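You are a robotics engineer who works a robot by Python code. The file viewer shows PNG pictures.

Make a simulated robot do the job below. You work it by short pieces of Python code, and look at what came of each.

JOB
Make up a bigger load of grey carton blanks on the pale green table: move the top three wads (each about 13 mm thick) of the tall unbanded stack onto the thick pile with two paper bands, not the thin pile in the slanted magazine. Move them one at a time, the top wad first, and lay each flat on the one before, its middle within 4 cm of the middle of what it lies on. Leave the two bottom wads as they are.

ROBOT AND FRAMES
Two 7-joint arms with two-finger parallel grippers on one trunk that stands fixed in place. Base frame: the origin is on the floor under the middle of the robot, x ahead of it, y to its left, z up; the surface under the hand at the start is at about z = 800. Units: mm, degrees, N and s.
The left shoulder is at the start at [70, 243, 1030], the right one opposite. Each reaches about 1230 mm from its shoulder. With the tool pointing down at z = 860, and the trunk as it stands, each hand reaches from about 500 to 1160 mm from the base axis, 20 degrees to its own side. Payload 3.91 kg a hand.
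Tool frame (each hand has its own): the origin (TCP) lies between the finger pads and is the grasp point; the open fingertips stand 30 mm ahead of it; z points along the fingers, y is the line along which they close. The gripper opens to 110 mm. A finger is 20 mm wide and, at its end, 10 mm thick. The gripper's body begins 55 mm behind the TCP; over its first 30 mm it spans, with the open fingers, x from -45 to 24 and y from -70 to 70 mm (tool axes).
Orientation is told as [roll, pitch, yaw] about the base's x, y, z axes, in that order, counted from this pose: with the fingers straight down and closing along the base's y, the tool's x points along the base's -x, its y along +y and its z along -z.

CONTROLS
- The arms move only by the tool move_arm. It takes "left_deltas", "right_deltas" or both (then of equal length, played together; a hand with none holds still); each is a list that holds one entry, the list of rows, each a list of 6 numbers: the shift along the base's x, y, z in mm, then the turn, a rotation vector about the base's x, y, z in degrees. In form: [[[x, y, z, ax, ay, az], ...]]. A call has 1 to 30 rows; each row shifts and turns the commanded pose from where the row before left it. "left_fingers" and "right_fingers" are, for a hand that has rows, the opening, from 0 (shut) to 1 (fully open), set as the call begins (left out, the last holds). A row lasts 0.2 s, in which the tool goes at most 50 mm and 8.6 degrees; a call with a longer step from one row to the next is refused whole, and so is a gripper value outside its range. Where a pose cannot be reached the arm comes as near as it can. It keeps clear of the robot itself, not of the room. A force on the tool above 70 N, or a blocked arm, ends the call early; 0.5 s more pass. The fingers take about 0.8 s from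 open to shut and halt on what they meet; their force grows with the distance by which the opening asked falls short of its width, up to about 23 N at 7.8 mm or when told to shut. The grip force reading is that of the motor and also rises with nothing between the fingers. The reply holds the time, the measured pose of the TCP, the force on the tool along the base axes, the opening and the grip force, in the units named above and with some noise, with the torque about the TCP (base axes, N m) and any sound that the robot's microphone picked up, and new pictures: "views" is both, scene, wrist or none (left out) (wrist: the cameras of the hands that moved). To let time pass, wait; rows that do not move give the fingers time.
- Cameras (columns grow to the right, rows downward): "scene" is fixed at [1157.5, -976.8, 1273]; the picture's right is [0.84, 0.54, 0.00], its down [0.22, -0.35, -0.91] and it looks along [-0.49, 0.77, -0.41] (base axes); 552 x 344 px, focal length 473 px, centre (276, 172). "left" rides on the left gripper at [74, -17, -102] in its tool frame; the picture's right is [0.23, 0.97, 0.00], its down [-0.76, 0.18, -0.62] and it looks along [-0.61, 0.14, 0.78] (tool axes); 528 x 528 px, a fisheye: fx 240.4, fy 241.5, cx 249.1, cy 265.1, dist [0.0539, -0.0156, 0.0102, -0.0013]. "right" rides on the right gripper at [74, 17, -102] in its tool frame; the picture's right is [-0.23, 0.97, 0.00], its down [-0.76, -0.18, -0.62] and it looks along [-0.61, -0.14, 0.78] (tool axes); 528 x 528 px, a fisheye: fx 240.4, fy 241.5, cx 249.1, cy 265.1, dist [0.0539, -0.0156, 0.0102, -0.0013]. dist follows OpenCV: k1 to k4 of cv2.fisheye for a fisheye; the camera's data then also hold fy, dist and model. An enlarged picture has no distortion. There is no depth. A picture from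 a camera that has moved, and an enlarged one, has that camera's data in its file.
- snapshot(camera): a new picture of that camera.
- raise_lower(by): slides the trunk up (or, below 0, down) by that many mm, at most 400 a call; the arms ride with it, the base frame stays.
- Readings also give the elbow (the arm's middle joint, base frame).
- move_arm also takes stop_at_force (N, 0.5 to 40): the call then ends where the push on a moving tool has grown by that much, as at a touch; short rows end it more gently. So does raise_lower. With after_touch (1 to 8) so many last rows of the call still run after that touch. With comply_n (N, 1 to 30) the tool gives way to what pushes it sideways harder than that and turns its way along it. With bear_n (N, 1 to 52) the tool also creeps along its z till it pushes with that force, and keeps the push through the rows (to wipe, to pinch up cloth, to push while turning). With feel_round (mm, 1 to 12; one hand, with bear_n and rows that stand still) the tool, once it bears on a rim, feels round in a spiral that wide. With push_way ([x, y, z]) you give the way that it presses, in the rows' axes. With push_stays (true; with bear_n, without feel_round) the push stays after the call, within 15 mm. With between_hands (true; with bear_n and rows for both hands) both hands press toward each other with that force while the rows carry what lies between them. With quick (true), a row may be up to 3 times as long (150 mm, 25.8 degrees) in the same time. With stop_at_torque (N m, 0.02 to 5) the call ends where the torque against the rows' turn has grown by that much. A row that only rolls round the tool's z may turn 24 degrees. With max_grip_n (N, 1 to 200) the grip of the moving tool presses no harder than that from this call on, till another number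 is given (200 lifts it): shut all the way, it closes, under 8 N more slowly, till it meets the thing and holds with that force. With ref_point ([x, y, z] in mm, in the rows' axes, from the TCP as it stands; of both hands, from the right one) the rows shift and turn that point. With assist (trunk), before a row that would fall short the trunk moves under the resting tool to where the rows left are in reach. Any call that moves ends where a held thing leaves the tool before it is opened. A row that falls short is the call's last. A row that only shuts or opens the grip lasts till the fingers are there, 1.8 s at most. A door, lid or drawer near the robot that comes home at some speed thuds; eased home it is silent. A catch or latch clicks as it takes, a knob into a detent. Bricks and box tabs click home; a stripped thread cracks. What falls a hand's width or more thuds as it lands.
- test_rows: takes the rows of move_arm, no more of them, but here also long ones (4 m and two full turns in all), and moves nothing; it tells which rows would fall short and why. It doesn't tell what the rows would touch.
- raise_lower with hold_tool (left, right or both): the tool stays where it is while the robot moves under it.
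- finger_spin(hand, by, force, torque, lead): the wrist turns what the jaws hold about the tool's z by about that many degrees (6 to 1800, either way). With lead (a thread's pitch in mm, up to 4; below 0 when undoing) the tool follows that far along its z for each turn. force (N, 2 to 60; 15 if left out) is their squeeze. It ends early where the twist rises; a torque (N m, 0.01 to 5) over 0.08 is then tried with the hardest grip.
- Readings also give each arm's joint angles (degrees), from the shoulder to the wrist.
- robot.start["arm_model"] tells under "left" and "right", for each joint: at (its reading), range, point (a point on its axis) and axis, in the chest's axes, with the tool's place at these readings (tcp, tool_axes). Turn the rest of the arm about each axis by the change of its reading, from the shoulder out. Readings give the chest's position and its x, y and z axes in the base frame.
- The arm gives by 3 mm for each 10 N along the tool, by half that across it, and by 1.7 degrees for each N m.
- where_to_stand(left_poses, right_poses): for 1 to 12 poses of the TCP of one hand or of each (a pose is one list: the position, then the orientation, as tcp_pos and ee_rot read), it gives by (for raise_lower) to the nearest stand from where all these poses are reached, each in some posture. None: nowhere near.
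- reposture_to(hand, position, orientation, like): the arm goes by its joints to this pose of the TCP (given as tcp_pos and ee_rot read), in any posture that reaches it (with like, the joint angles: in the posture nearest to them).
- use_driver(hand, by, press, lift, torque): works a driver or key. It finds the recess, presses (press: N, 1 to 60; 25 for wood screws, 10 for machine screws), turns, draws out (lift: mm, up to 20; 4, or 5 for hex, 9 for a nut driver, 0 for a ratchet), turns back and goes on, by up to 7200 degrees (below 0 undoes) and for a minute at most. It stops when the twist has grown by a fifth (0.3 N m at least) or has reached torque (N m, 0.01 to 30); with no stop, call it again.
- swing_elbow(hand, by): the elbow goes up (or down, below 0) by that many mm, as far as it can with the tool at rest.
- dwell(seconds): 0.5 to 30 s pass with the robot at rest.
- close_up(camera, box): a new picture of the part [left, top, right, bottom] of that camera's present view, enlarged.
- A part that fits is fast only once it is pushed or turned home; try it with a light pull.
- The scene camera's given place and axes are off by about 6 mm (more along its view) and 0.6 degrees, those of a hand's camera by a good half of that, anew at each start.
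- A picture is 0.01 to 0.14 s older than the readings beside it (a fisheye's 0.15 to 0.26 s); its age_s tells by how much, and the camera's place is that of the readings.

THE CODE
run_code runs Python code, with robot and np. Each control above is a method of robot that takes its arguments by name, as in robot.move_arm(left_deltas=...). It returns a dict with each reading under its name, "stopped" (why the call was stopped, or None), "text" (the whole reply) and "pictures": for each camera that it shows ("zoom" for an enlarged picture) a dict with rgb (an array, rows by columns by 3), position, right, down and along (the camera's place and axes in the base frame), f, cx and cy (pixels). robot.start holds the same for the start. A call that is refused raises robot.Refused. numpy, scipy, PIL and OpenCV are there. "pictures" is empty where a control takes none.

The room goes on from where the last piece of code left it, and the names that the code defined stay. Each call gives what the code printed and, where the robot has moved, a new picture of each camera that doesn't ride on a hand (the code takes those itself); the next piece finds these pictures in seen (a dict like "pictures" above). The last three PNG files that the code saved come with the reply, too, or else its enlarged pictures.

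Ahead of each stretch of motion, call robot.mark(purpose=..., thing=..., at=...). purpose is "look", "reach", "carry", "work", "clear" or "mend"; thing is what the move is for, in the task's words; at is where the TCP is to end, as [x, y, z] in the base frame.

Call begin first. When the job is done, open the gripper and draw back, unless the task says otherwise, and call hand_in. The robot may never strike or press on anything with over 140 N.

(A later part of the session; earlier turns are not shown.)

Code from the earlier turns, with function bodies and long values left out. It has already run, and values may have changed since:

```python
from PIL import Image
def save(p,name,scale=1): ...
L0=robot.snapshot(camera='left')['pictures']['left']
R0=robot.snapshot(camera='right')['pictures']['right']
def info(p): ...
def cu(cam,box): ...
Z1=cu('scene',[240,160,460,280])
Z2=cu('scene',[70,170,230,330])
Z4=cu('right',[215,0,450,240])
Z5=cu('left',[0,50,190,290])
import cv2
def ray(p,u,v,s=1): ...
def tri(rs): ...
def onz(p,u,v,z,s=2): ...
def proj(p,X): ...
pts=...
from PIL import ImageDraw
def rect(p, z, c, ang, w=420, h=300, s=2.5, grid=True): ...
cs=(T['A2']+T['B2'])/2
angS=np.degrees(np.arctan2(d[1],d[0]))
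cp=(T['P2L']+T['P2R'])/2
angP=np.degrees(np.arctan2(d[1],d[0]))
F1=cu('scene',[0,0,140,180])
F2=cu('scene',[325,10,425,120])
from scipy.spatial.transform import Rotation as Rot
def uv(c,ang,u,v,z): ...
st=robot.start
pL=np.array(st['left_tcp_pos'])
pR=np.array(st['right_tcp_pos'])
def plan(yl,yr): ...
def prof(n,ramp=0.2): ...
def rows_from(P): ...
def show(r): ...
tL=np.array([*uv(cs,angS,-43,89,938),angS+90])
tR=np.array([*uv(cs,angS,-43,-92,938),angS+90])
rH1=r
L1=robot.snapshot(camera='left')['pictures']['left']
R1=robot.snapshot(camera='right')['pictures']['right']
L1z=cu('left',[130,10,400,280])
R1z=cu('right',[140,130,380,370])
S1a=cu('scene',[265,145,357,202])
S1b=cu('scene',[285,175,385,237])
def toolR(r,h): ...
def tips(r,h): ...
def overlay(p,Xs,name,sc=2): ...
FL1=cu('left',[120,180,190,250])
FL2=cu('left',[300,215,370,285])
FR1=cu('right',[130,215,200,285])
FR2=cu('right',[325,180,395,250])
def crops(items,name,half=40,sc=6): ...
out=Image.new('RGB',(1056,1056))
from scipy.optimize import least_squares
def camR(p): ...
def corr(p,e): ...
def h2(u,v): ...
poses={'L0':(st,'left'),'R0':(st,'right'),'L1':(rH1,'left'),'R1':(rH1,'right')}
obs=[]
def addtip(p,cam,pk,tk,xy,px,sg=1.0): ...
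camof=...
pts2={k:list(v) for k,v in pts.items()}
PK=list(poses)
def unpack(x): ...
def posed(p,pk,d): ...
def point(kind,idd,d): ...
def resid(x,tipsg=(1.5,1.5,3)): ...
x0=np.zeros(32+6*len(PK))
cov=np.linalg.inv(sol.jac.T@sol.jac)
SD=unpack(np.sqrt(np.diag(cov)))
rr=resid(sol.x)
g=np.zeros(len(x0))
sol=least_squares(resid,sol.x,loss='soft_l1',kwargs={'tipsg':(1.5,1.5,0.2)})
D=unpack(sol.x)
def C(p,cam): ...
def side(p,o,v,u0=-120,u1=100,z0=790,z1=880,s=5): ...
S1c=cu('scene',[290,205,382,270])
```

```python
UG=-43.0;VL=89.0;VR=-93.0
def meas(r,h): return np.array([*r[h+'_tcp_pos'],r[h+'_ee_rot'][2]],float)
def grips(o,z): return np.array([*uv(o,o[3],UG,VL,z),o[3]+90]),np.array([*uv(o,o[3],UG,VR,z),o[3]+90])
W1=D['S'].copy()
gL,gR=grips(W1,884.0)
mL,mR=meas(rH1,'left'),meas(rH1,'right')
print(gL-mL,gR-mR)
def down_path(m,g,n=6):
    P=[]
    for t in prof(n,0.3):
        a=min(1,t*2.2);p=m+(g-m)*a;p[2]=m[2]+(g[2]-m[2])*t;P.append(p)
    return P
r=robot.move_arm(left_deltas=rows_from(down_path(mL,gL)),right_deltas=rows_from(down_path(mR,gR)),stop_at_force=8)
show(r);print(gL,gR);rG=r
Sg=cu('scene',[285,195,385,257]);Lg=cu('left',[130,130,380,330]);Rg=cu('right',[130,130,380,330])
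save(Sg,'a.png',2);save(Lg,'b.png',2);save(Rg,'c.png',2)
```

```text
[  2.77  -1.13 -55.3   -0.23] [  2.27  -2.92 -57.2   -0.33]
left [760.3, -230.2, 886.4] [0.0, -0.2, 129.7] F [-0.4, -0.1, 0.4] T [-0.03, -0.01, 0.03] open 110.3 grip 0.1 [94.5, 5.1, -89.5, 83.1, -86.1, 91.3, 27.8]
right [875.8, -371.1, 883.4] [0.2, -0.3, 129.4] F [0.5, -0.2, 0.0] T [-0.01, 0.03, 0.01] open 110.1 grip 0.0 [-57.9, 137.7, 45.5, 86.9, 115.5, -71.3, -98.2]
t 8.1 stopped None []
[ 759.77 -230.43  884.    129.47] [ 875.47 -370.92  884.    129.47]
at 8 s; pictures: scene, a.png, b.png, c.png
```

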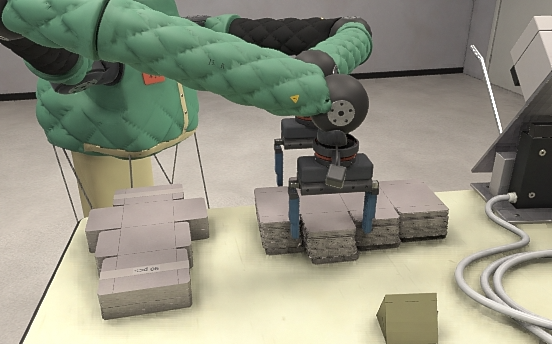

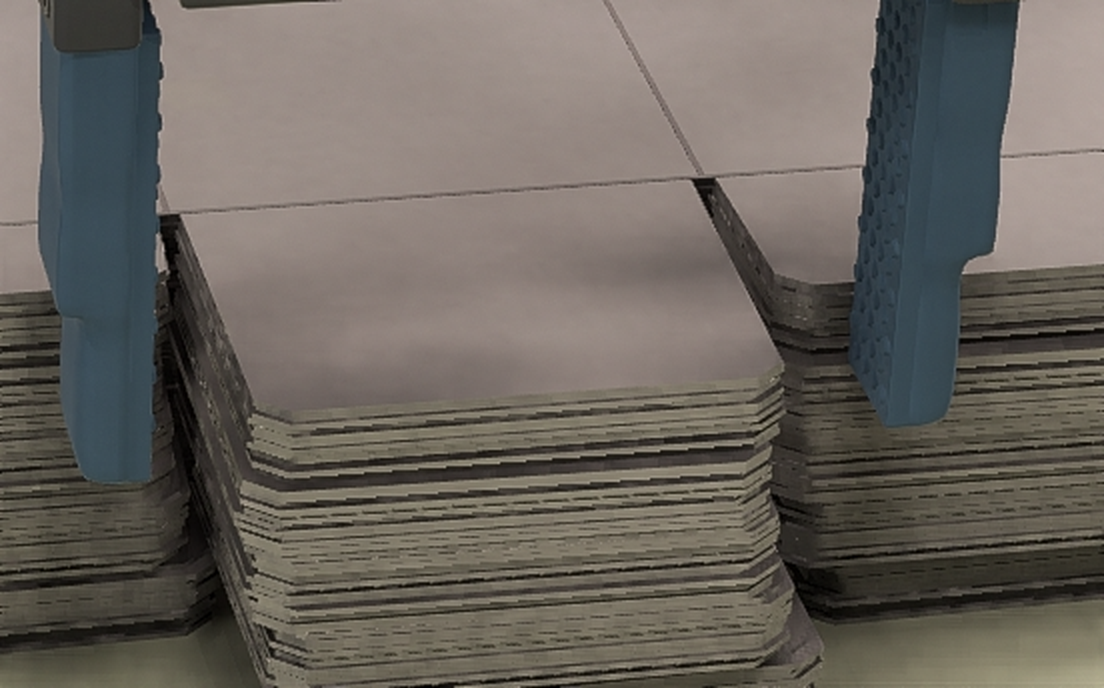

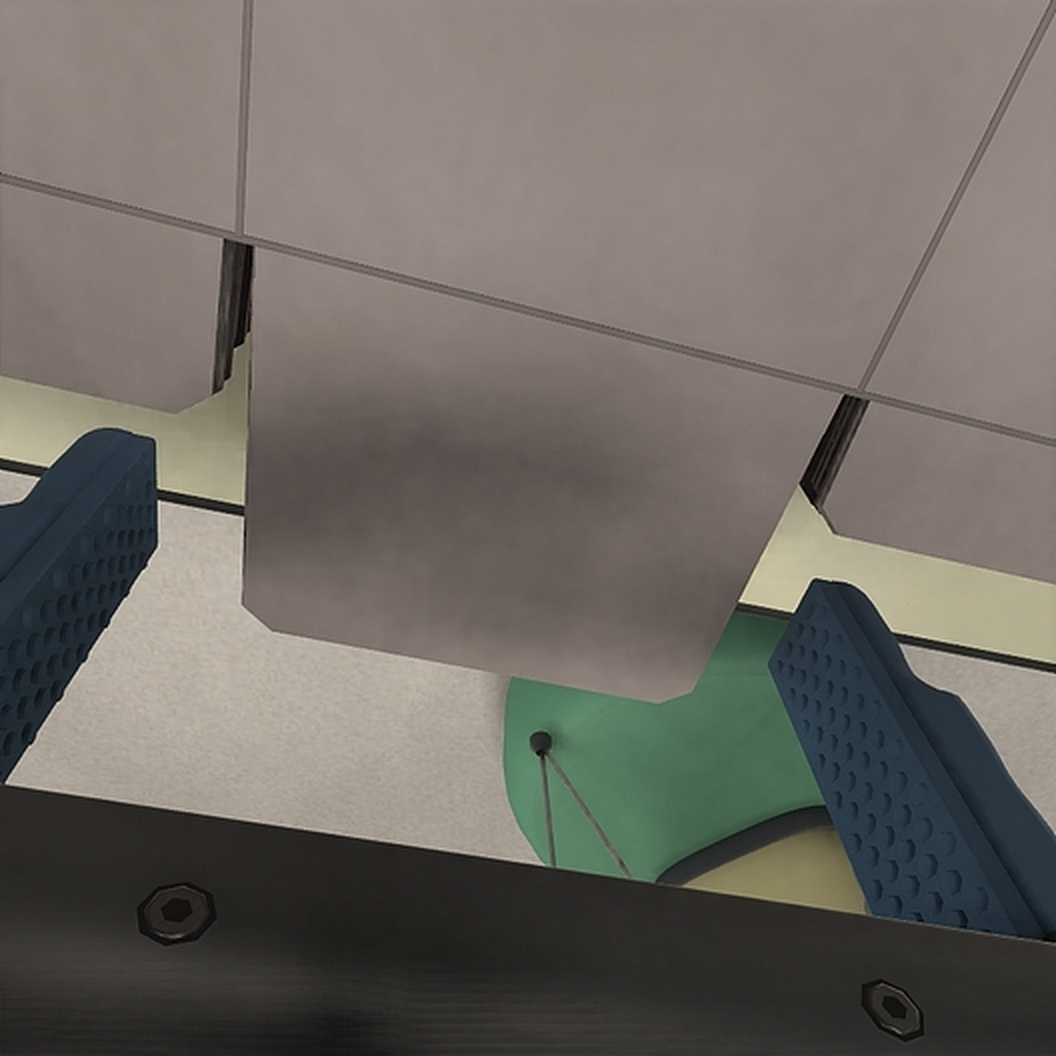

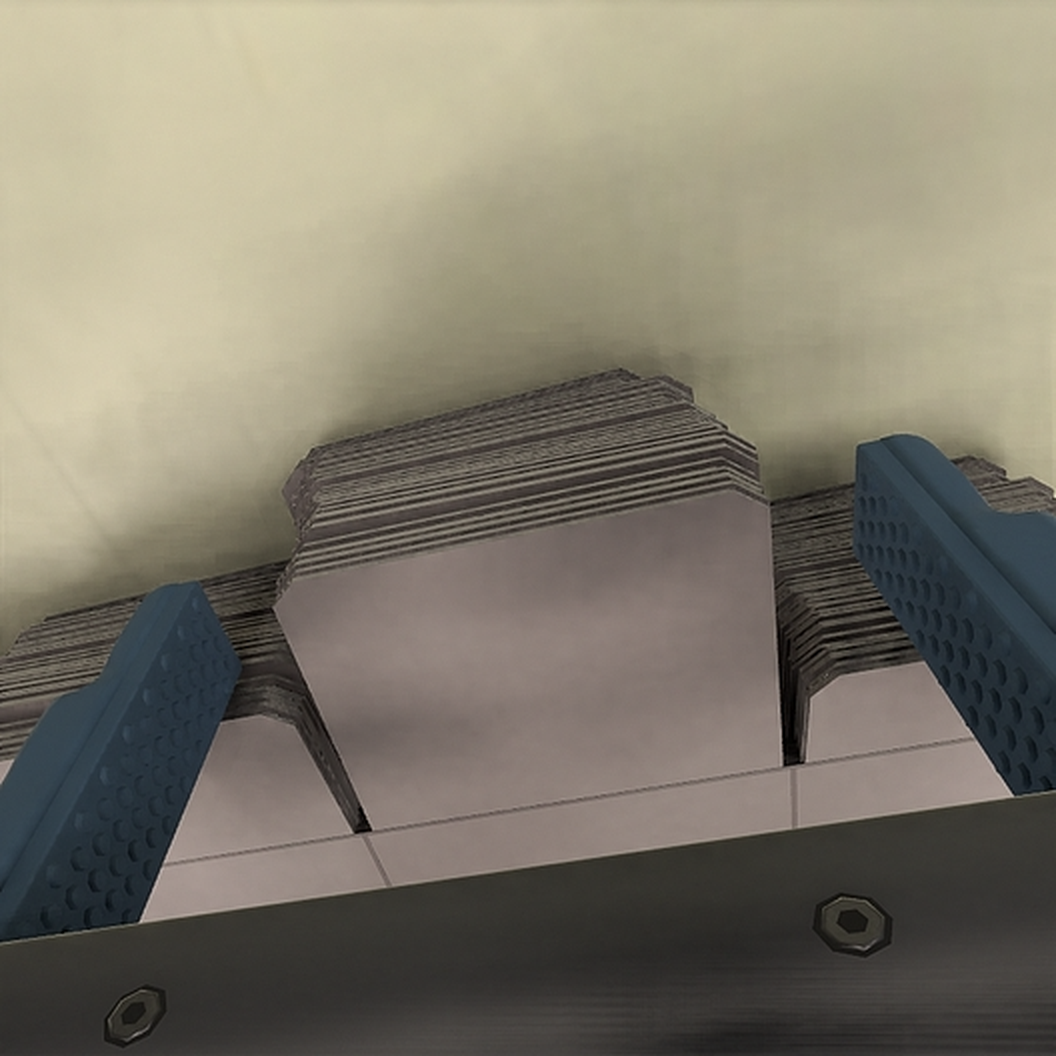

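```python
for i in range(3):
    q=robot.snapshot(camera='scene');print({k:v for k,v in q.items() if k not in('pictures',)})
print(r['text'])
```

```text
{'stopped': None, 'text': 'taken', 'taken': ''}
{'stopped': None, 'text': 'taken', 'taken': ''}
{'stopped': None, 'text': 'taken', 'taken': ''}
time_s: 8.1
left_tcp_pos: [760.3, -230.2, 886.4]
left_ee_rot: [0.0, -0.2, 129.7]
left_force: [-0.4, -0.1, 0.4]
left_wrist_torque: [-0.03, -0.01, 0.03]
left_opening: 110.3
left_grip_force: 0.1
left_joint angles: [94.5, 5.1, -89.5, 83.1, -86.1, 91.3, 27.8]
left_elbow: [609.6, 252.4, 1068.6]
right_tcp_pos: [875.8, -371.1, 883.4]
right_ee_rot: [0.2, -0.3, 129.4]
right_force: [0.5, -0.2, 0.0]
right_wrist_torque: [-0.01, 0.03, 0.01]
right_opening: 110.1
right_grip_force: 0.0
right_joint angles: [-57.9, 137.7, 45.5, 86.9, 115.5, -71.3, -98.2]
right_elbow: [437.6, -585.4, 1228.0]
left joints allow a turn about the tool's z of: [190.0, -140.0]
right joints allow a turn about the tool's z of: [270.0, -70.0]
trunk travel left (down, up): [-475.0, 465.0]
chest position: [10.6, -5.1, 1026.9]
chest axes: [[0.9999, 0.0, -0.0113], [0.0, 1.0, 0.0037], [0.0113, -0.0037, 0.9999]]
at 8 s; pictures: none, as the robot has not moved
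```

```python
def cam_in_tool(p,r,h):
    Rm=toolR(r,h);return Rm.T@(np.array(p['position'])-np.array(r[h+'_tcp_pos'])),Rm.T@camR(p)
MT={'left':cam_in_tool(L0,st,'left'),'right':cam_in_tool(R0,st,'right')}
print(MT['left'][0],cam_in_tool(L1,rH1,'left')[0],MT['right'][0],cam_in_tool(R1,rH1,'right')[0])
def now(h):
    p=robot.snapshot(camera=h)['pictures'][h];t,Rc=MT[h];Rm=camR(p)@Rc.T
    pos=np.array(p['position'])-Rm@t;e=Rot.from_matrix(Rm@np.diag([-1,1,-1.])).as_euler('xyz',degrees=True)
    return np.array([*pos,e[2]]),e
for i in range(3): print(now('left'),now('right'))
```

```text
[  74.49  -16.19 -102.87] [  73.11  -17.25 -101.76] [  71.6    17.88 -102.07] [  74.98   16.43 -102.06]
(array([ 762.2 , -228.94,  884.19,  129.68]), array([ -0.15,  -0.08, 129.68])) (array([ 879.04, -372.58,  881.21,  129.44]), array([  0.21,  -0.36, 129.44]))
(array([ 762.2 , -228.94,  884.19,  129.68]), array([ -0.15,  -0.08, 129.68])) (array([ 879.04, -372.58,  881.21,  129.44]), array([  0.21,  -0.36, 129.44]))
(array([ 762.2 , -228.94,  884.19,  129.68]), array([ -0.15,  -0.08, 129.68])) (array([ 879.04, -372.58,  881.21,  129.44]), array([  0.21,  -0.36, 129.44]))
at 8 s; pictures: none, as the robot has not moved
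```

```python
def nomM(h):
    s=1 if h=='left' else -1
    return np.array([74,-17*s,-102.])
RC={h:np.mean([cam_in_tool(p,r_,h)[1] for p,r_ in pr],0) for h,pr in {'left':[(L0,st),(L1,rH1),(Lg,rG)],'right':[(R0,st),(R1,rH1),(Rg,rG)]}.items()}
print(np.round(RC['left'],4).tolist(),np.round(RC['right'],4).tolist())
def campose(p,h):
    Rm=camR(p)@RC[h].T;U_,_,V_=np.linalg.svd(Rm);Rm=U_@V_
    pos=np.array(p['position'])-Rm@nomM(h);e=Rot.from_matrix(Rm@np.diag([-1,1,-1.])).as_euler('xyz',degrees=True)
    return np.array([*pos,*e])
for h,lst in {'left':[(L0,st),(Z5,st),(L1,rH1),(L1z,rH1),(FL2,rH1),(Lg,rG)],'right':[(R0,st),(Z4,st),(R1,rH1),(R1z,rH1),(FR2,rH1),(Rg,rG)]}.items():
    for p,r_ in lst: print(h,campose(p,h),r_[h+'_tcp_pos'],r_[h+'_ee_rot'])
print(tL-np.array([*pL,.1]),gL-mL,tR-np.array([*pR,0]),gR-mR)
print(robot.start['pictures'].keys())
```

```text
[[0.2253, -0.7618, -0.6074], [0.9743, 0.1757, 0.141], [-0.0007, -0.6235, 0.7818]] [[-0.2272, -0.761, -0.6076], [0.9738, -0.1776, -0.1418], [-0.0, -0.6239, 0.7815]]
left [ 802.28   -6.59 1006.41    0.16    0.11    0.1 ] [802.6, -7.5, 1005.4] [0.1, 0.2, 0.1]
left [ 802.28   -6.59 1006.41    0.16    0.11    0.1 ] [802.6, -7.5, 1005.4] [0.1, 0.2, 0.1]
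left [ 756.64 -228.58  938.99    0.03   -0.14  129.71] [757.0, -229.3, 939.3] [0.0, -0.2, 129.7]
left [ 756.64 -228.58  938.99    0.03   -0.14  129.71] [757.0, -229.3, 939.3] [0.0, -0.2, 129.7]
left [ 756.64 -228.58  938.99    0.03   -0.14  129.71] [757.0, -229.3, 939.3] [0.0, -0.2, 129.7]
left [ 761.69 -229.77  885.19   -0.09   -0.17  129.69] [760.3, -230.2, 886.4] [0.0, -0.2, 129.7]
right [ 630.52 -627.73 1061.73    0.08    0.04   -0.05] [628.2, -628.5, 1061.7] [0.1, 0.0, 0.0]
right [ 630.52 -627.73 1061.73    0.08    0.04   -0.05] [628.2, -628.5, 1061.7] [0.1, 0.0, 0.0]
right [ 874.12 -368.46  941.27    0.04   -0.21  129.86] [873.2, -368.0, 941.2] [0.0, -0.2, 129.8]
right [ 874.12 -368.46  941.27    0.04   -0.21  129.86] [873.2, -368.0, 941.2] [0.0, -0.2, 129.8]
right [ 874.12 -368.46  941.27    0.04   -0.21  129.86] [873.2, -368.0, 941.2] [0.0, -0.2, 129.8]
right [ 876.96 -371.28  881.26    0.18   -0.32  129.39] [875.8, -371.1, 883.4] [0.2, -0.3, 129.4]
[ -43.29 -222.57  -67.4   129.7 ] [  2.77  -1.13 -55.3   -0.23] [ 246.96  259.37 -123.7   129.8 ] [  2.27  -2.92 -57.2   -0.33]
dict_keys(['scene', 'right', 'left'])
at 8 s; pictures: none, as the robot has not moved
```

```python
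poses['L2']=(rG,'left');poses['R2']=(rG,'right');PK=list(poses)
for p,cam,pk,idd,px in [(Lg,'left','L2',('S',2,1),(241,237)),(Lg,'left','L2',('S',1,1),(862,392)),(Rg,'right','R2',('S',2,-1),(363,834)),(Rg,'right','R2',('S',1,-1),(794,766))]:
    obs.append((p,cam,pk,'cr',idd,h2(*px),0.7))
for tk,xy,px in [('R2',(1,1),(150,480)),('R2',(1,-1),(886,426)),('R2',(-1,-1),(850,363))]: addtip(Sg,'scene',None,tk,xy,h2(*px),1)
# tie each hand camera rigidly to the tool pose (one noisy pose per stop)
def base_pose(pk):
    r_,h=poses[pk];p=[o[0] for o in obs if o[2]==pk][0];cp_=campose(p,h)
    return (cp_[:3]+np.array(r_[h+'_tcp_pos']))/2,(cp_[3:]+np.array(r_[h+'_ee_rot']))/2
BP={k:base_pose(k) for k in PK}
def RT(e): return Rot.from_euler('xyz',e,degrees=True).as_matrix()@np.diag([-1,1,-1.])
def handcam(p,h,pos,Rm):
    q=dict(p);q['position']=pos+Rm@nomM(h);q['right'],q['down'],q['along']=(Rm@RC[h]).T;return q
def tp(pk,d):
    pos,e=BP[pk];return pos+d[pk][:3],Rot.from_rotvec(np.radians(d[pk][3:])).as_matrix()@RT(e)
def posed(p,pk,d): return p if pk is None else handcam(p,poses[pk][1],*tp(pk,d))
def point(kind,idd,d):
    if kind=='tip':
        tk,(a,b)=idd;pos,Rm=tp(tk,d);return pos+Rm@np.array([a*d['tip'][0],b*d['tip'][1],d['tip'][2]])
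    ob,i,sg=idd;o=d[ob];return uv(o,o[3],[0,d['dim'][0],0,d['dim'][1]][i],sg*d['dim'][2],o[2])
def resid(x,tipsg=(1.5,1.5,.2)):
    d=unpack(x);res=[]
    for p,cam,pk,kind,idd,px,sg in obs:
        q=corr(posed(p,pk,d),d[cam]);res+=list((proj(q,point(kind,idd,d))[0]-px)/sg)
    res+=list(d['scene']/[5,5,9,.5,.5,.5])+list(d['left']/[3,3,5,.4,.4,.4])+list(d['right']/[3,3,5,.4,.4,.4])
    res+=list((d['tip']-[10,55,30])/tipsg)
    for k in PK: res+=list(d[k]/[.7,.7,.7,.08,.08,.08])
    return np.array(res)
x0=np.concatenate([sol.x,np.zeros(12)])
sol=least_squares(resid,x0,loss='soft_l1');D=unpack(sol.x)
for k in D: print(k,D[k])
print(sol.cost)
for k in PK: print(k,tp(k,D)[0],BP[k][0],'tip depth',D['S'][2]-(tp(k,D)[0][2]-30))
```

```text
scene [-4.96  6.11 -5.14 -0.11  0.31  0.41]
left [ 0.97 -0.46  5.08  0.31  0.03 -0.02]
right [-2.89 -1.25  4.58  0.26 -0.17 -0.48]
S [ 849.91 -271.62  863.96   39.5 ]
P [ 589.26 -503.87  844.49  -44.87]
dim [-86.08  83.93  45.22]
tip [ 9.78 55.88 29.98]
L0 [-0.11 -0.19 -0.61  0.01 -0.01  0.01]
R0 [-0.34 -0.14  0.36  0.    0.01  0.02]
L1 [ 1.39  0.05  0.33 -0.01 -0.04  0.02]
R1 [ 0.14  0.39  0.01 -0.01 -0.01 -0.01]
L2 [-0.16 -0.24 -0.33 -0.    0.01 -0.02]
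R2 [-0.16  0.26  0.2   0.01  0.01  0.02]
32.43250944851798
L0 [ 802.33   -7.23 1005.3 ] [ 802.44   -7.04 1005.9 ] tip depth -111.34299443458838
R0 [ 629.02 -628.26 1062.07] [ 629.36 -628.11 1061.71] tip depth -168.11924056621353
L1 [ 758.21 -228.89  939.47] [ 756.82 -228.94  939.15] tip depth -45.516332640428004
R1 [ 873.8  -367.84  941.24] [ 873.66 -368.23  941.23] tip depth -47.28528470772903
L2 [ 760.84 -230.22  885.46] [ 761.   -229.99  885.8 ] tip depth 8.492764406154379
R2 [ 876.22 -370.94  882.53] [ 876.38 -371.19  882.33] tip depth 11.42298840457488
at 8 s; pictures: none, as the robot has not moved
```

```python
Z6r=[0.0]*6
r=robot.move_arm(left_deltas=[[[-0.5,0,-1.5,0,0,0],Z6r,Z6r]],right_deltas=[[[0,0,1.2,0,0,0],Z6r,Z6r]],left_fingers=0,right_fingers=0)
show(r);rC=r
Sg=cu('scene',[285,195,385,257]);save(Sg,'a.png',2)
```

```text
left [760.6, -230.1, 885.2] [0.1, -0.2, 129.6] F [-1.6, -0.4, 1.7] T [0.26, -0.25, 0.14] open 81.7 grip 22.9 [94.4, 5.1, -89.5, 83.1, -86.2, 91.2, 27.7]
right [876.0, -370.6, 884.2] [0.2, -0.2, 129.4] F [-1.3, -0.7, -1.1] T [-0.09, 0.0, 0.03] open 82.0 grip 22.9 [-57.8, 137.8, 45.5, 86.9, 115.4, -71.3, -98.1]
t 9.2 stopped None []
at 9 s; pictures: scene, a.png
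```

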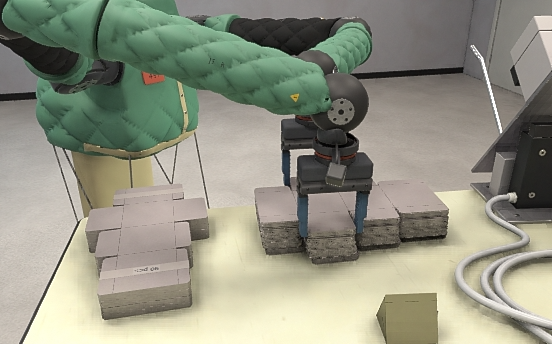

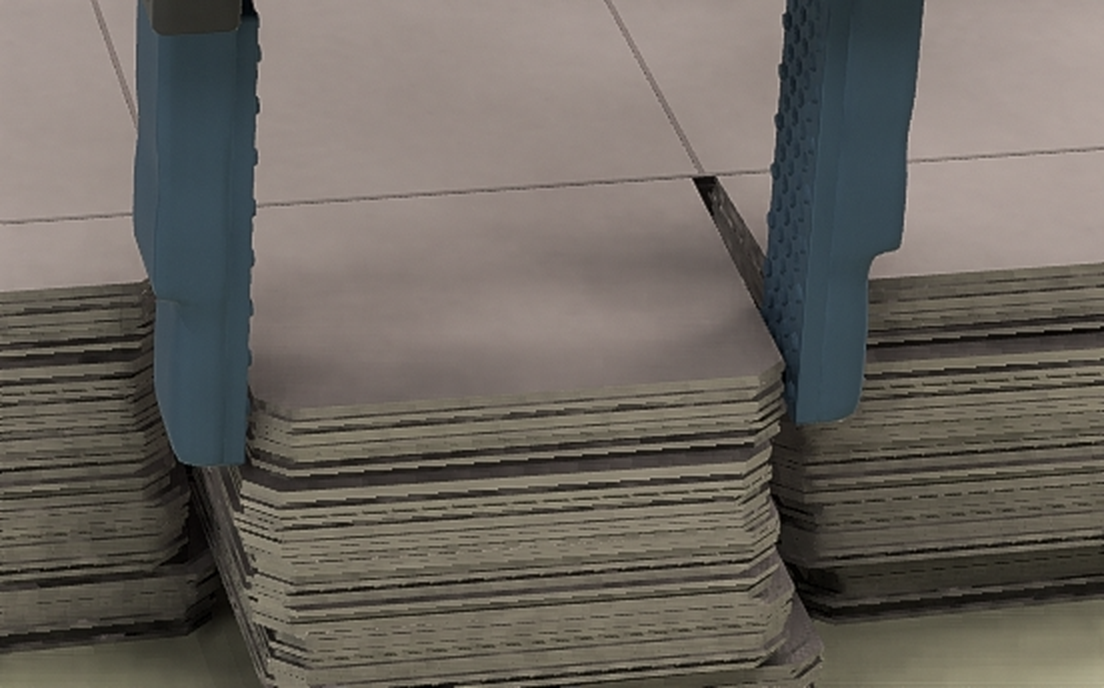

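```python
PP=D['P'].copy()
robot.mark(purpose='carry',thing='top wad, onto the thick pile with two paper bands',at=uv(PP,PP[3],UG,VR,PP[2]+12.9+20).tolist())
up=[[[0,0,z,0,0,0] for z in (3.,7.,9.,6.)]]
r=robot.move_arm(left_deltas=up,right_deltas=up);show(r);rU=r
Su=cu('scene',[240,150,460,280]);save(Su,'a.png',2)
```

```text
left [760.4, -229.7, 908.8] [0.2, 0.1, 129.4] F [0.6, -2.1, -0.6] T [-0.18, -0.12, -0.1] open 81.7 grip 22.5 [95.6, 5.3, -88.4, 83.2, -85.1, 92.2, 27.5]
right [875.2, -370.2, 910.0] [0.3, 0.0, 129.3] F [-0.4, 3.7, -4.3] T [-0.2, 0.11, -0.09] open 82.0 grip 23.1 [-56.2, 137.9, 45.8, 86.8, 116.0, -73.1, -98.1]
t 10.4 stopped None []
at 10 s; pictures: scene, a.png
```

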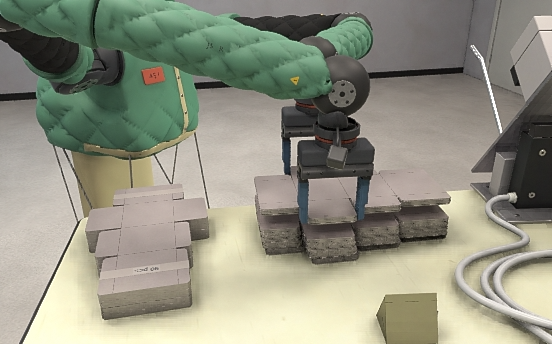

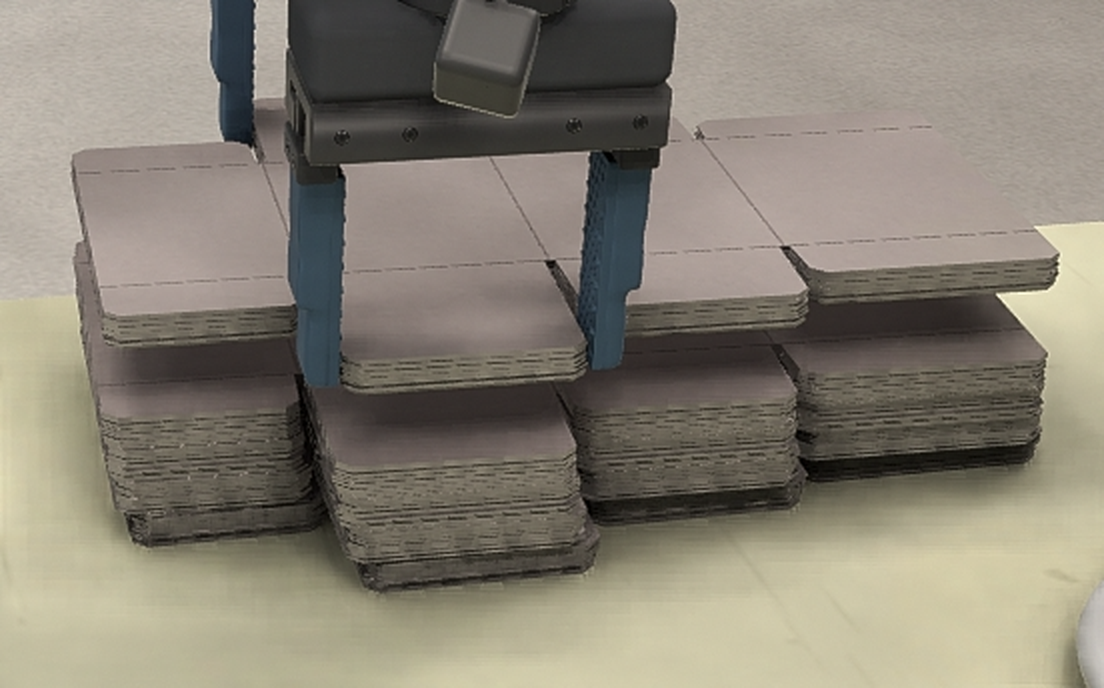

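```python
def local(o,p):
    a=np.radians(o[3]);d=np.array(p[:2])-o[:2];return d[0]*np.cos(a)+d[1]*np.sin(a),-d[0]*np.sin(a)+d[1]*np.cos(a)
def smooth(a): a=np.clip(a,0,1);return a*a*(3-2*a)
def carry_rows(o0,o1,hL,hR,zfun,n=20):
    out=[]
    for hp in (hL,hR):
        u,v=local(o0,hp);P=[]
        for t in prof(n,0.25):
            o=o0+(o1-o0)*t;P.append([*uv(o,o[3],u,v,zfun(t)),o[3]])
        out.append(rows_from(P))
    return out
W1=D['S'].copy()
zt=PP[2]+12.9+20+10
L,R=carry_rows(W1,PP,meas(rU,'left'),meas(rU,'right'),lambda t:909+(zt-909)*smooth((t-0.7)/0.3))
print(np.abs(np.array(R[0])).max(0),robot.test_rows(left_deltas=L,right_deltas=R)['text'])
r=robot.move_arm(left_deltas=L,right_deltas=R);show(r);rP=r
Sp=cu('scene',[70,150,230,330]);Lp=robot.snapshot(camera='left')['pictures']['left'];Rp=robot.snapshot(camera='right')['pictures']['right']
save(Sp,'a.png',2);save(Lp,'b.png',2);save(Rp,'c.png',2)
print(grips(PP,zt))
```

```text
[25.03 14.24  6.44  0.    0.    5.14] every row is in reach
left [622.6, -409.3, 886.0] [0.3, -0.2, 45.1] F [3.9, 2.3, -2.8] T [0.15, -0.02, 0.06] open 81.7 grip 23.0 [93.7, -11.8, -87.8, 79.7, -87.1, 92.1, -43.3]
right [494.5, -537.2, 888.2] [0.3, 0.0, 45.0] F [-2.9, -2.7, -1.7] T [0.09, 0.13, -0.08] open 82.0 grip 23.2 [-15.5, 78.6, 29.8, 129.7, 90.0, -107.7, -9.8]
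t 14.9 stopped None []
(array([ 621.57, -410.45,  887.39,   45.13]), array([ 493.18, -539.45,  887.39,   45.13]))
at 15 s; pictures: scene, a.png, b.png, c.png
```

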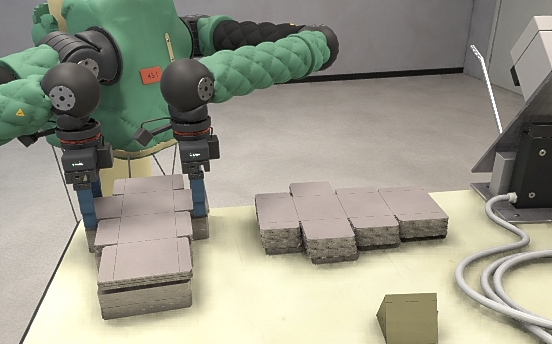

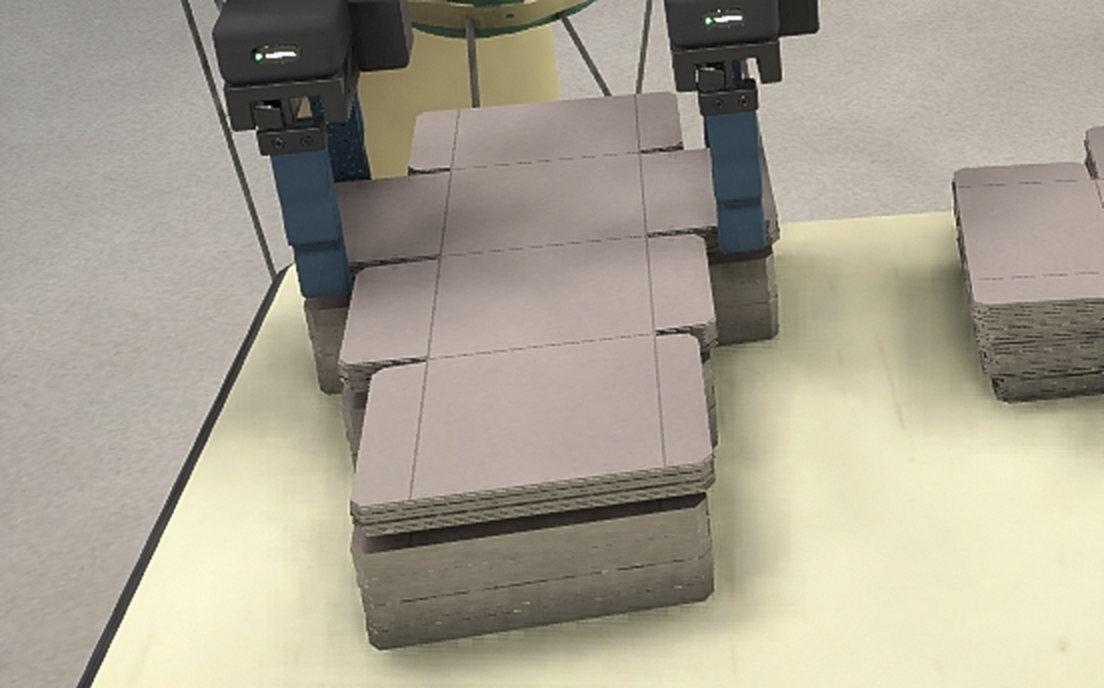

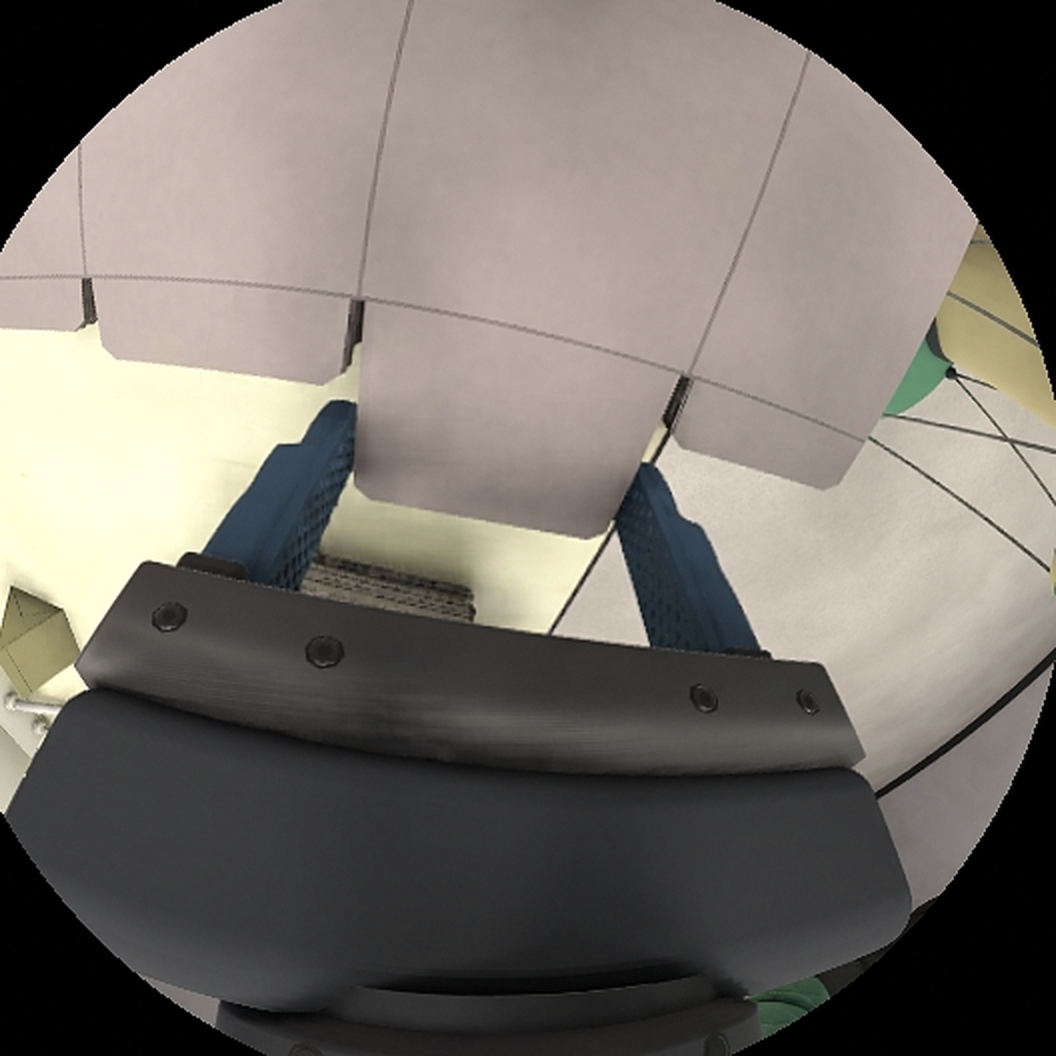

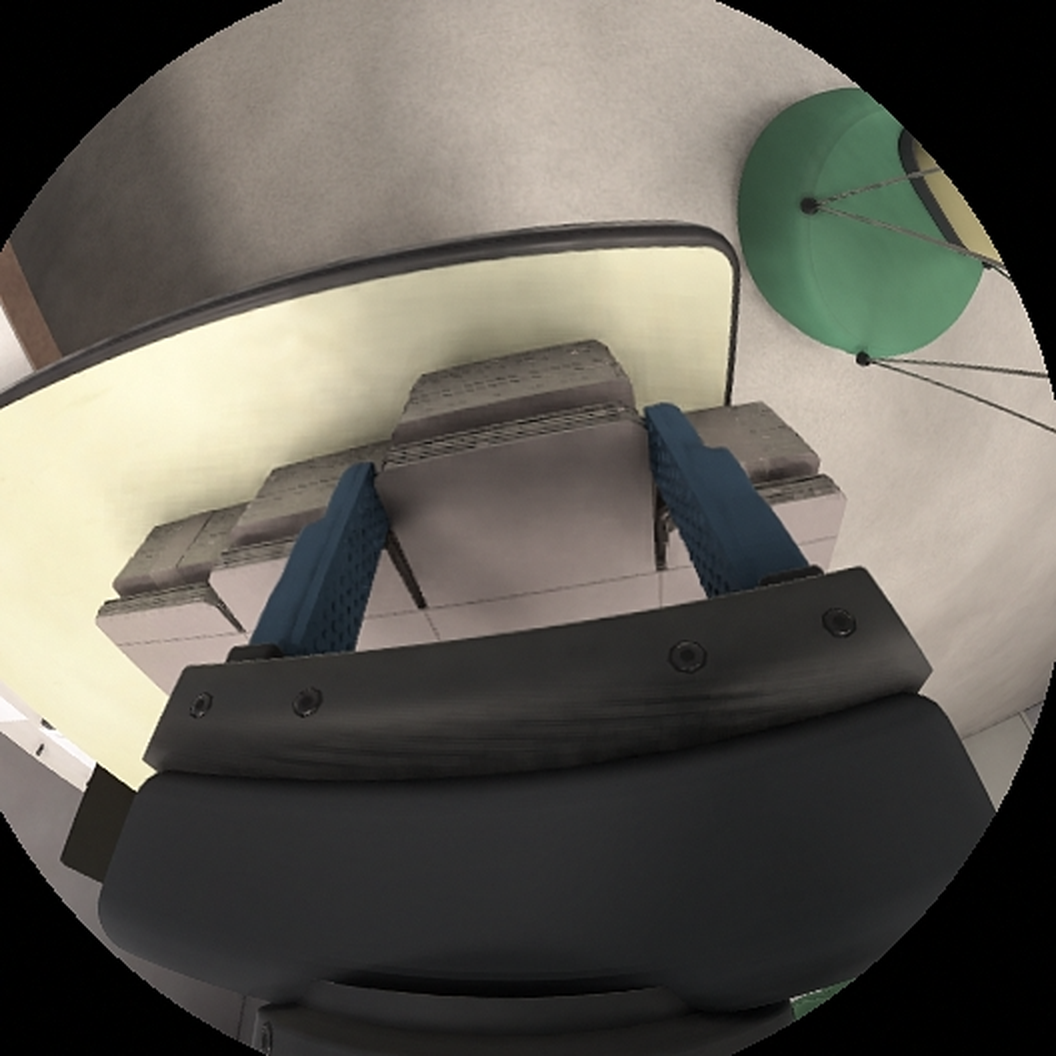

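```python
dn=[[[-0.6,-0.8,-4,0,0,0],[-0.6,-0.8,-4,0,0,0],[0,0,-2,0,0,0],[0,0,-1.5,0,0,0],[0,0,-1.5,0,0,0]]]
r=robot.move_arm(left_deltas=dn,right_deltas=dn,stop_at_force=4);show(r);rD=r
Sp=cu('scene',[70,150,230,330]);save(Sp,'a.png',2)
S2=cu('scene',[245,170,455,270]);save(S2,'b.png',2)
rect(C(S2,'scene'),851.1,W1,W1[3]).save('c.png')
```

```text
left [621.5, -412.8, 879.3] [0.2, -0.1, 45.0] F [2.4, 4.0, 1.0] T [-0.03, -0.05, -0.09] open 81.7 grip 23.1 [93.3, -12.0, -88.1, 79.5, -87.5, 91.6, -43.5]
right [492.8, -541.0, 879.5] [0.1, 0.1, 44.9] F [-1.3, -3.9, -3.0] T [-0.28, -0.08, -0.05] open 82.0 grip 23.1 [-15.9, 77.7, 29.8, 129.9, 88.7, -107.8, -10.1]
t 16.2 stopped stopped in row 4 (left hand): the force on the tool changed by as much as was asked; the commanded pose now lies on the row's line, as far along as the tool got []
at 16 s; pictures: scene, a.png, b.png, c.png
```

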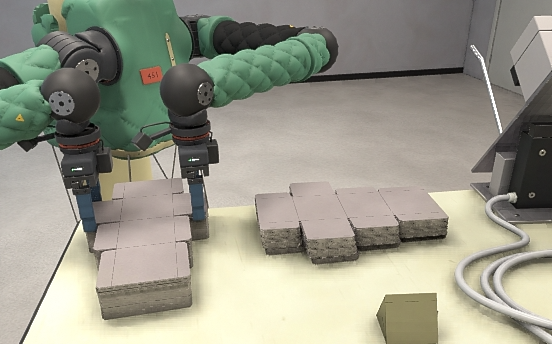

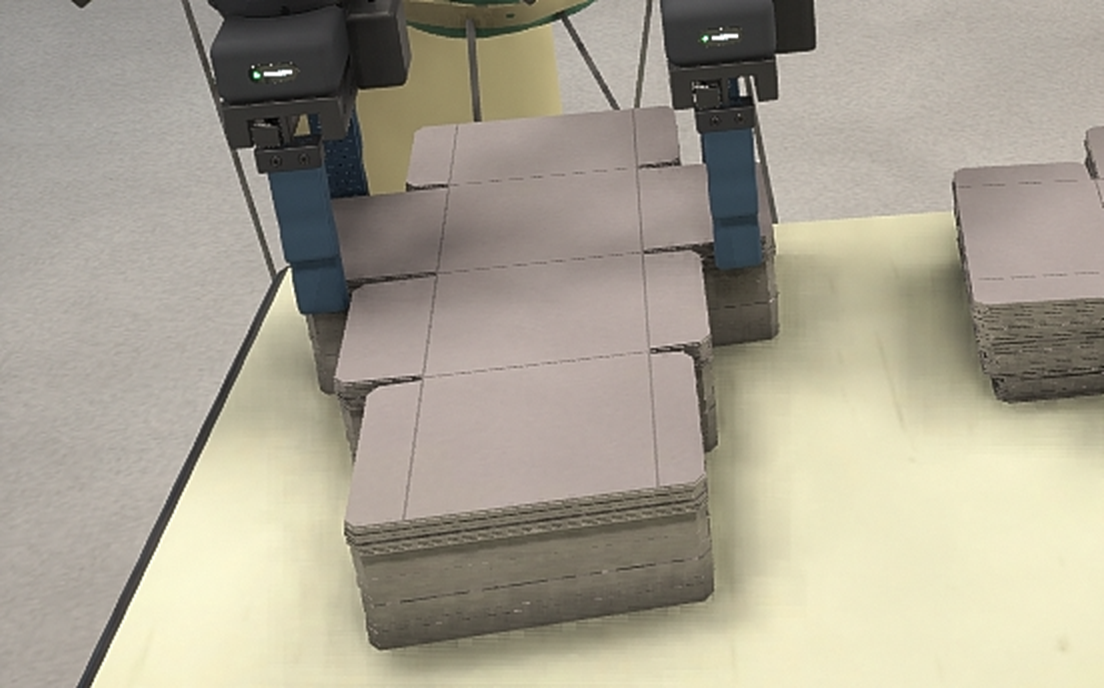

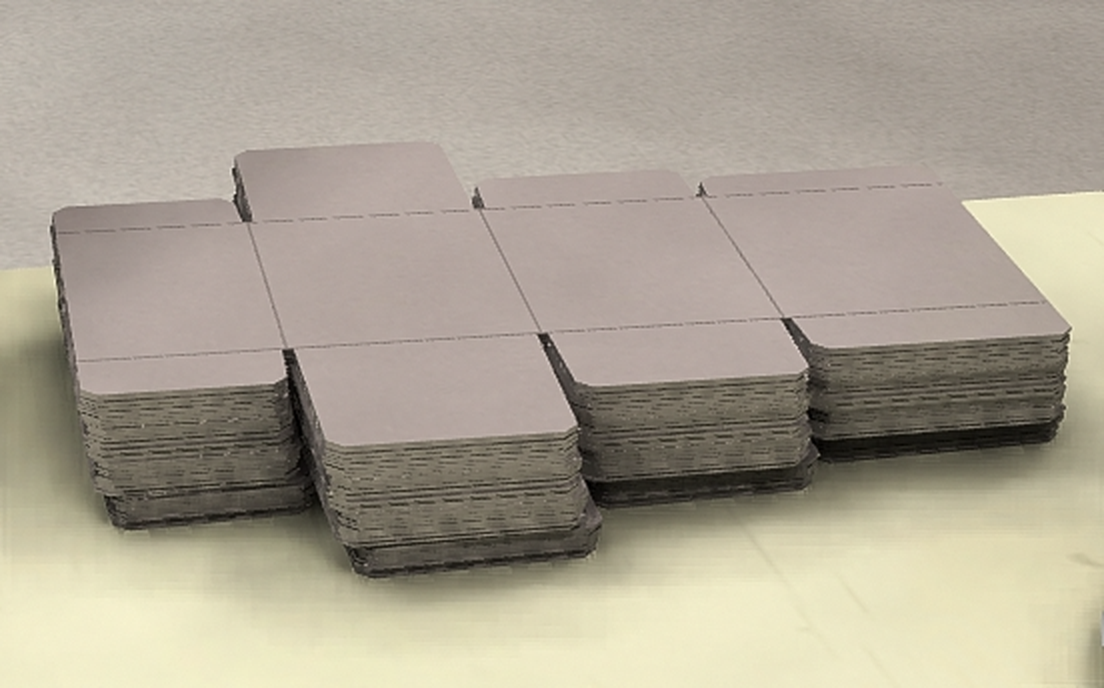

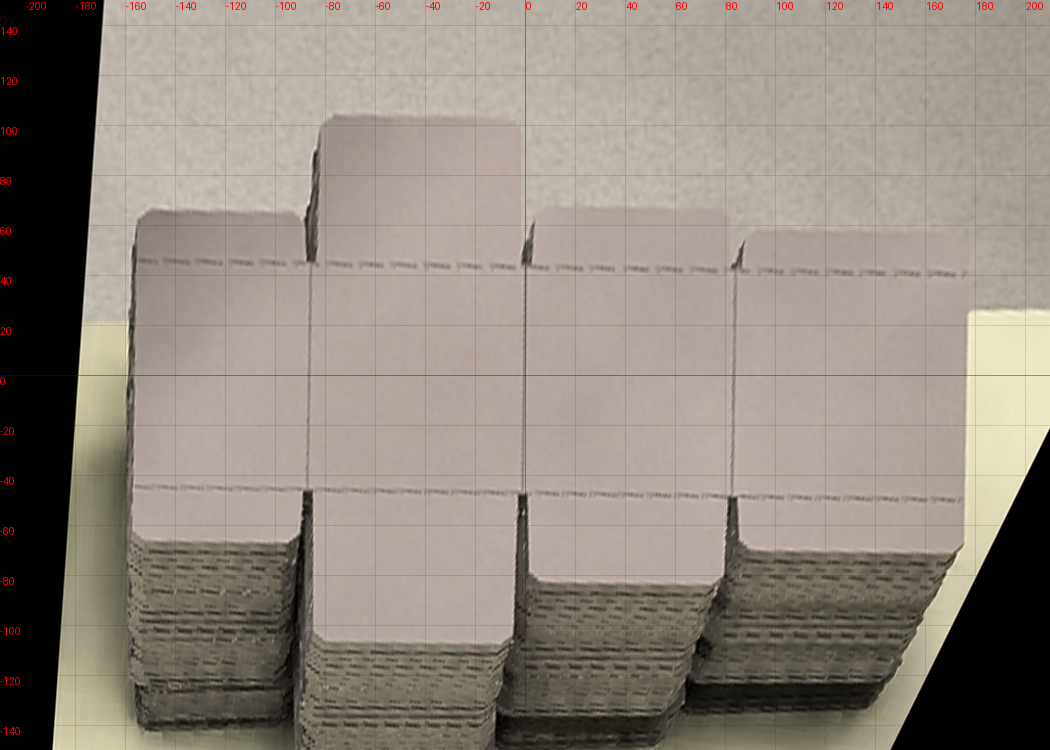

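```python
MODEL={'A1':(-86.1,45.2),'B1':(-86.1,-45.2),'A2':(0,45.2),'B2':(0,-45.2),'A3':(83.9,45.2),'B3':(83.9,-45.2)}
def fitpose(p,picks,z):
    X=np.array([onz(p,u,v,z)[:2] for u,v in picks.values()]);M=np.array([MODEL[k] for k in picks])
    a=M-M.mean(0);b=X-X.mean(0);an=np.arctan2((a[:,0]*b[:,1]-a[:,1]*b[:,0]).sum(),(a*b).sum())
    Q=np.array([[np.cos(an),-np.sin(an)],[np.sin(an),np.cos(an)]]);t=X.mean(0)-Q@M.mean(0)
    print('fit err',np.abs(M@Q.T+t-X).max().round(2),'scale',np.sqrt((b**2).sum()/(a**2).sum()).round(4))
    return np.array([*t,z,np.degrees(an)])
TH=12.9
W2=fitpose(C(S2,'scene'),{'A1':(247,222),'B1':(286,348),'A2':(480,209),'B2':(540,333),'A3':(704,196),'B3':(784,317)},W1[2]-TH);print(W2)
def best(r):
    out=[]
    for h in('left','right'):
        p=robot.snapshot(camera=h)['pictures'][h];c=campose(p,h);out.append((meas(r,h)+c[[0,1,2,5]])/2)
    return out
def return_rows(mL,mR,oFrom,oTo,zTravel,zEnd,n=18):
    # rise, then swing as a pair, ending over the next flaps
    res=[]
    for m,v1 in((mL,VL),(mR,VR)):
        u0,v0=local(oFrom,m);P=[m.copy()]
        for f in (0.2,0.55):
            p=m.copy();p[2]=m[2]+(zTravel-m[2])*f;P.append(p)
        for i,t in enumerate(prof(n,0.25)[1:]):
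            o=oFrom+(oTo-oFrom)*t
            z=m[2]+(zTravel-m[2])*([0.85,1.0][i] if i<2 else 1)+(zEnd-zTravel)*smooth((t-0.7)/0.3)
            P.append([*uv(o,o[3],u0+(UG-u0)*t,v0+(v1-v0)*t,z),m[3]+(oTo[3]+90-m[3])*t])
        res.append(rows_from(P))
    return res
mL,mR=best(rD);print(mL,mR)
L,R=return_rows(mL,mR,PP,W2,910,W2[2]+30+12)
print(np.abs(np.array(R[0])).max(0),robot.test_rows(left_deltas=L,right_deltas=R)['text'])
robot.mark(purpose='clear',thing='top wad, now on the banded pile',at=mR[:3].tolist())
o_=[[[0,0,-0.7,0,0,0],Z6r]]
r=robot.move_arm(left_deltas=o_,right_deltas=o_,left_fingers=1,right_fingers=1);show(r)
assert min(r['left_opening'],r['right_opening'])>95
robot.mark(purpose='reach',thing='second wad of the tall stack (its two long flaps)',at=grips(W2,W2[2]+20)[1][:3].tolist())
r=robot.move_arm(left_deltas=L,right_deltas=R);show(r);rH2=r
print(grips(W2,W2[2]+42),best(r))
Lh=cu('left',[130,130,380,330]);Rh=cu('right',[130,130,380,330]);Sp=cu('scene',[70,150,230,330])
save(Sp,'a.png',2);save(Lh,'b.png',2);save(Rh,'c.png',2)
```

```text
fit err 0.81 scale 1.0029
[ 850.69 -273.08  851.06   38.52]
[ 621.21 -412.59  878.92   44.97] [ 493.21 -540.99  879.57   44.9 ]
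[27.72 15.26 10.65  0.    0.    5.67] every row is in reach
left [621.1, -412.3, 877.8] [0.2, 0.0, 45.2] F [0.8, -0.6, 0.6] T [0.03, 0.05, -0.04] open 110.0 grip 0.1 [93.2, -12.0, -88.1, 79.6, -87.4, 91.6, -43.0]
right [493.2, -541.0, 879.8] [0.0, 0.1, 45.4] F [0.5, 0.5, -0.3] T [-0.03, -0.01, -0.01] open 110.2 grip 0.1 [-16.0, 77.9, 29.7, 129.8, 88.9, -107.7, -10.5]
t 17.2 stopped None []
left [763.0, -231.0, 891.5] [-0.3, -0.1, 128.6] F [-0.2, -0.1, 0.0] T [0.02, 0.03, 0.02] open 110.0 grip 0.1 [94.9, 5.0, -89.4, 82.9, -85.9, 91.4, 26.6]
right [876.7, -373.0, 893.7] [-0.1, 0.2, 128.9] F [-1.0, 0.6, 0.4] T [0.0, 0.0, -0.01] open 110.2 grip 0.0 [-56.5, 138.1, 44.4, 87.0, 116.2, -71.1, -97.9]
t 22.3 stopped None []
(array([ 761.62, -230.23,  893.06,  128.52]), array([ 874.97, -372.62,  893.06,  128.52])) [array([ 762.13, -230.13,  891.34,  128.65]), array([ 876.82, -372.89,  893.  ,  128.89])]
at 22 s; pictures: scene, a.png, b.png, c.png
```

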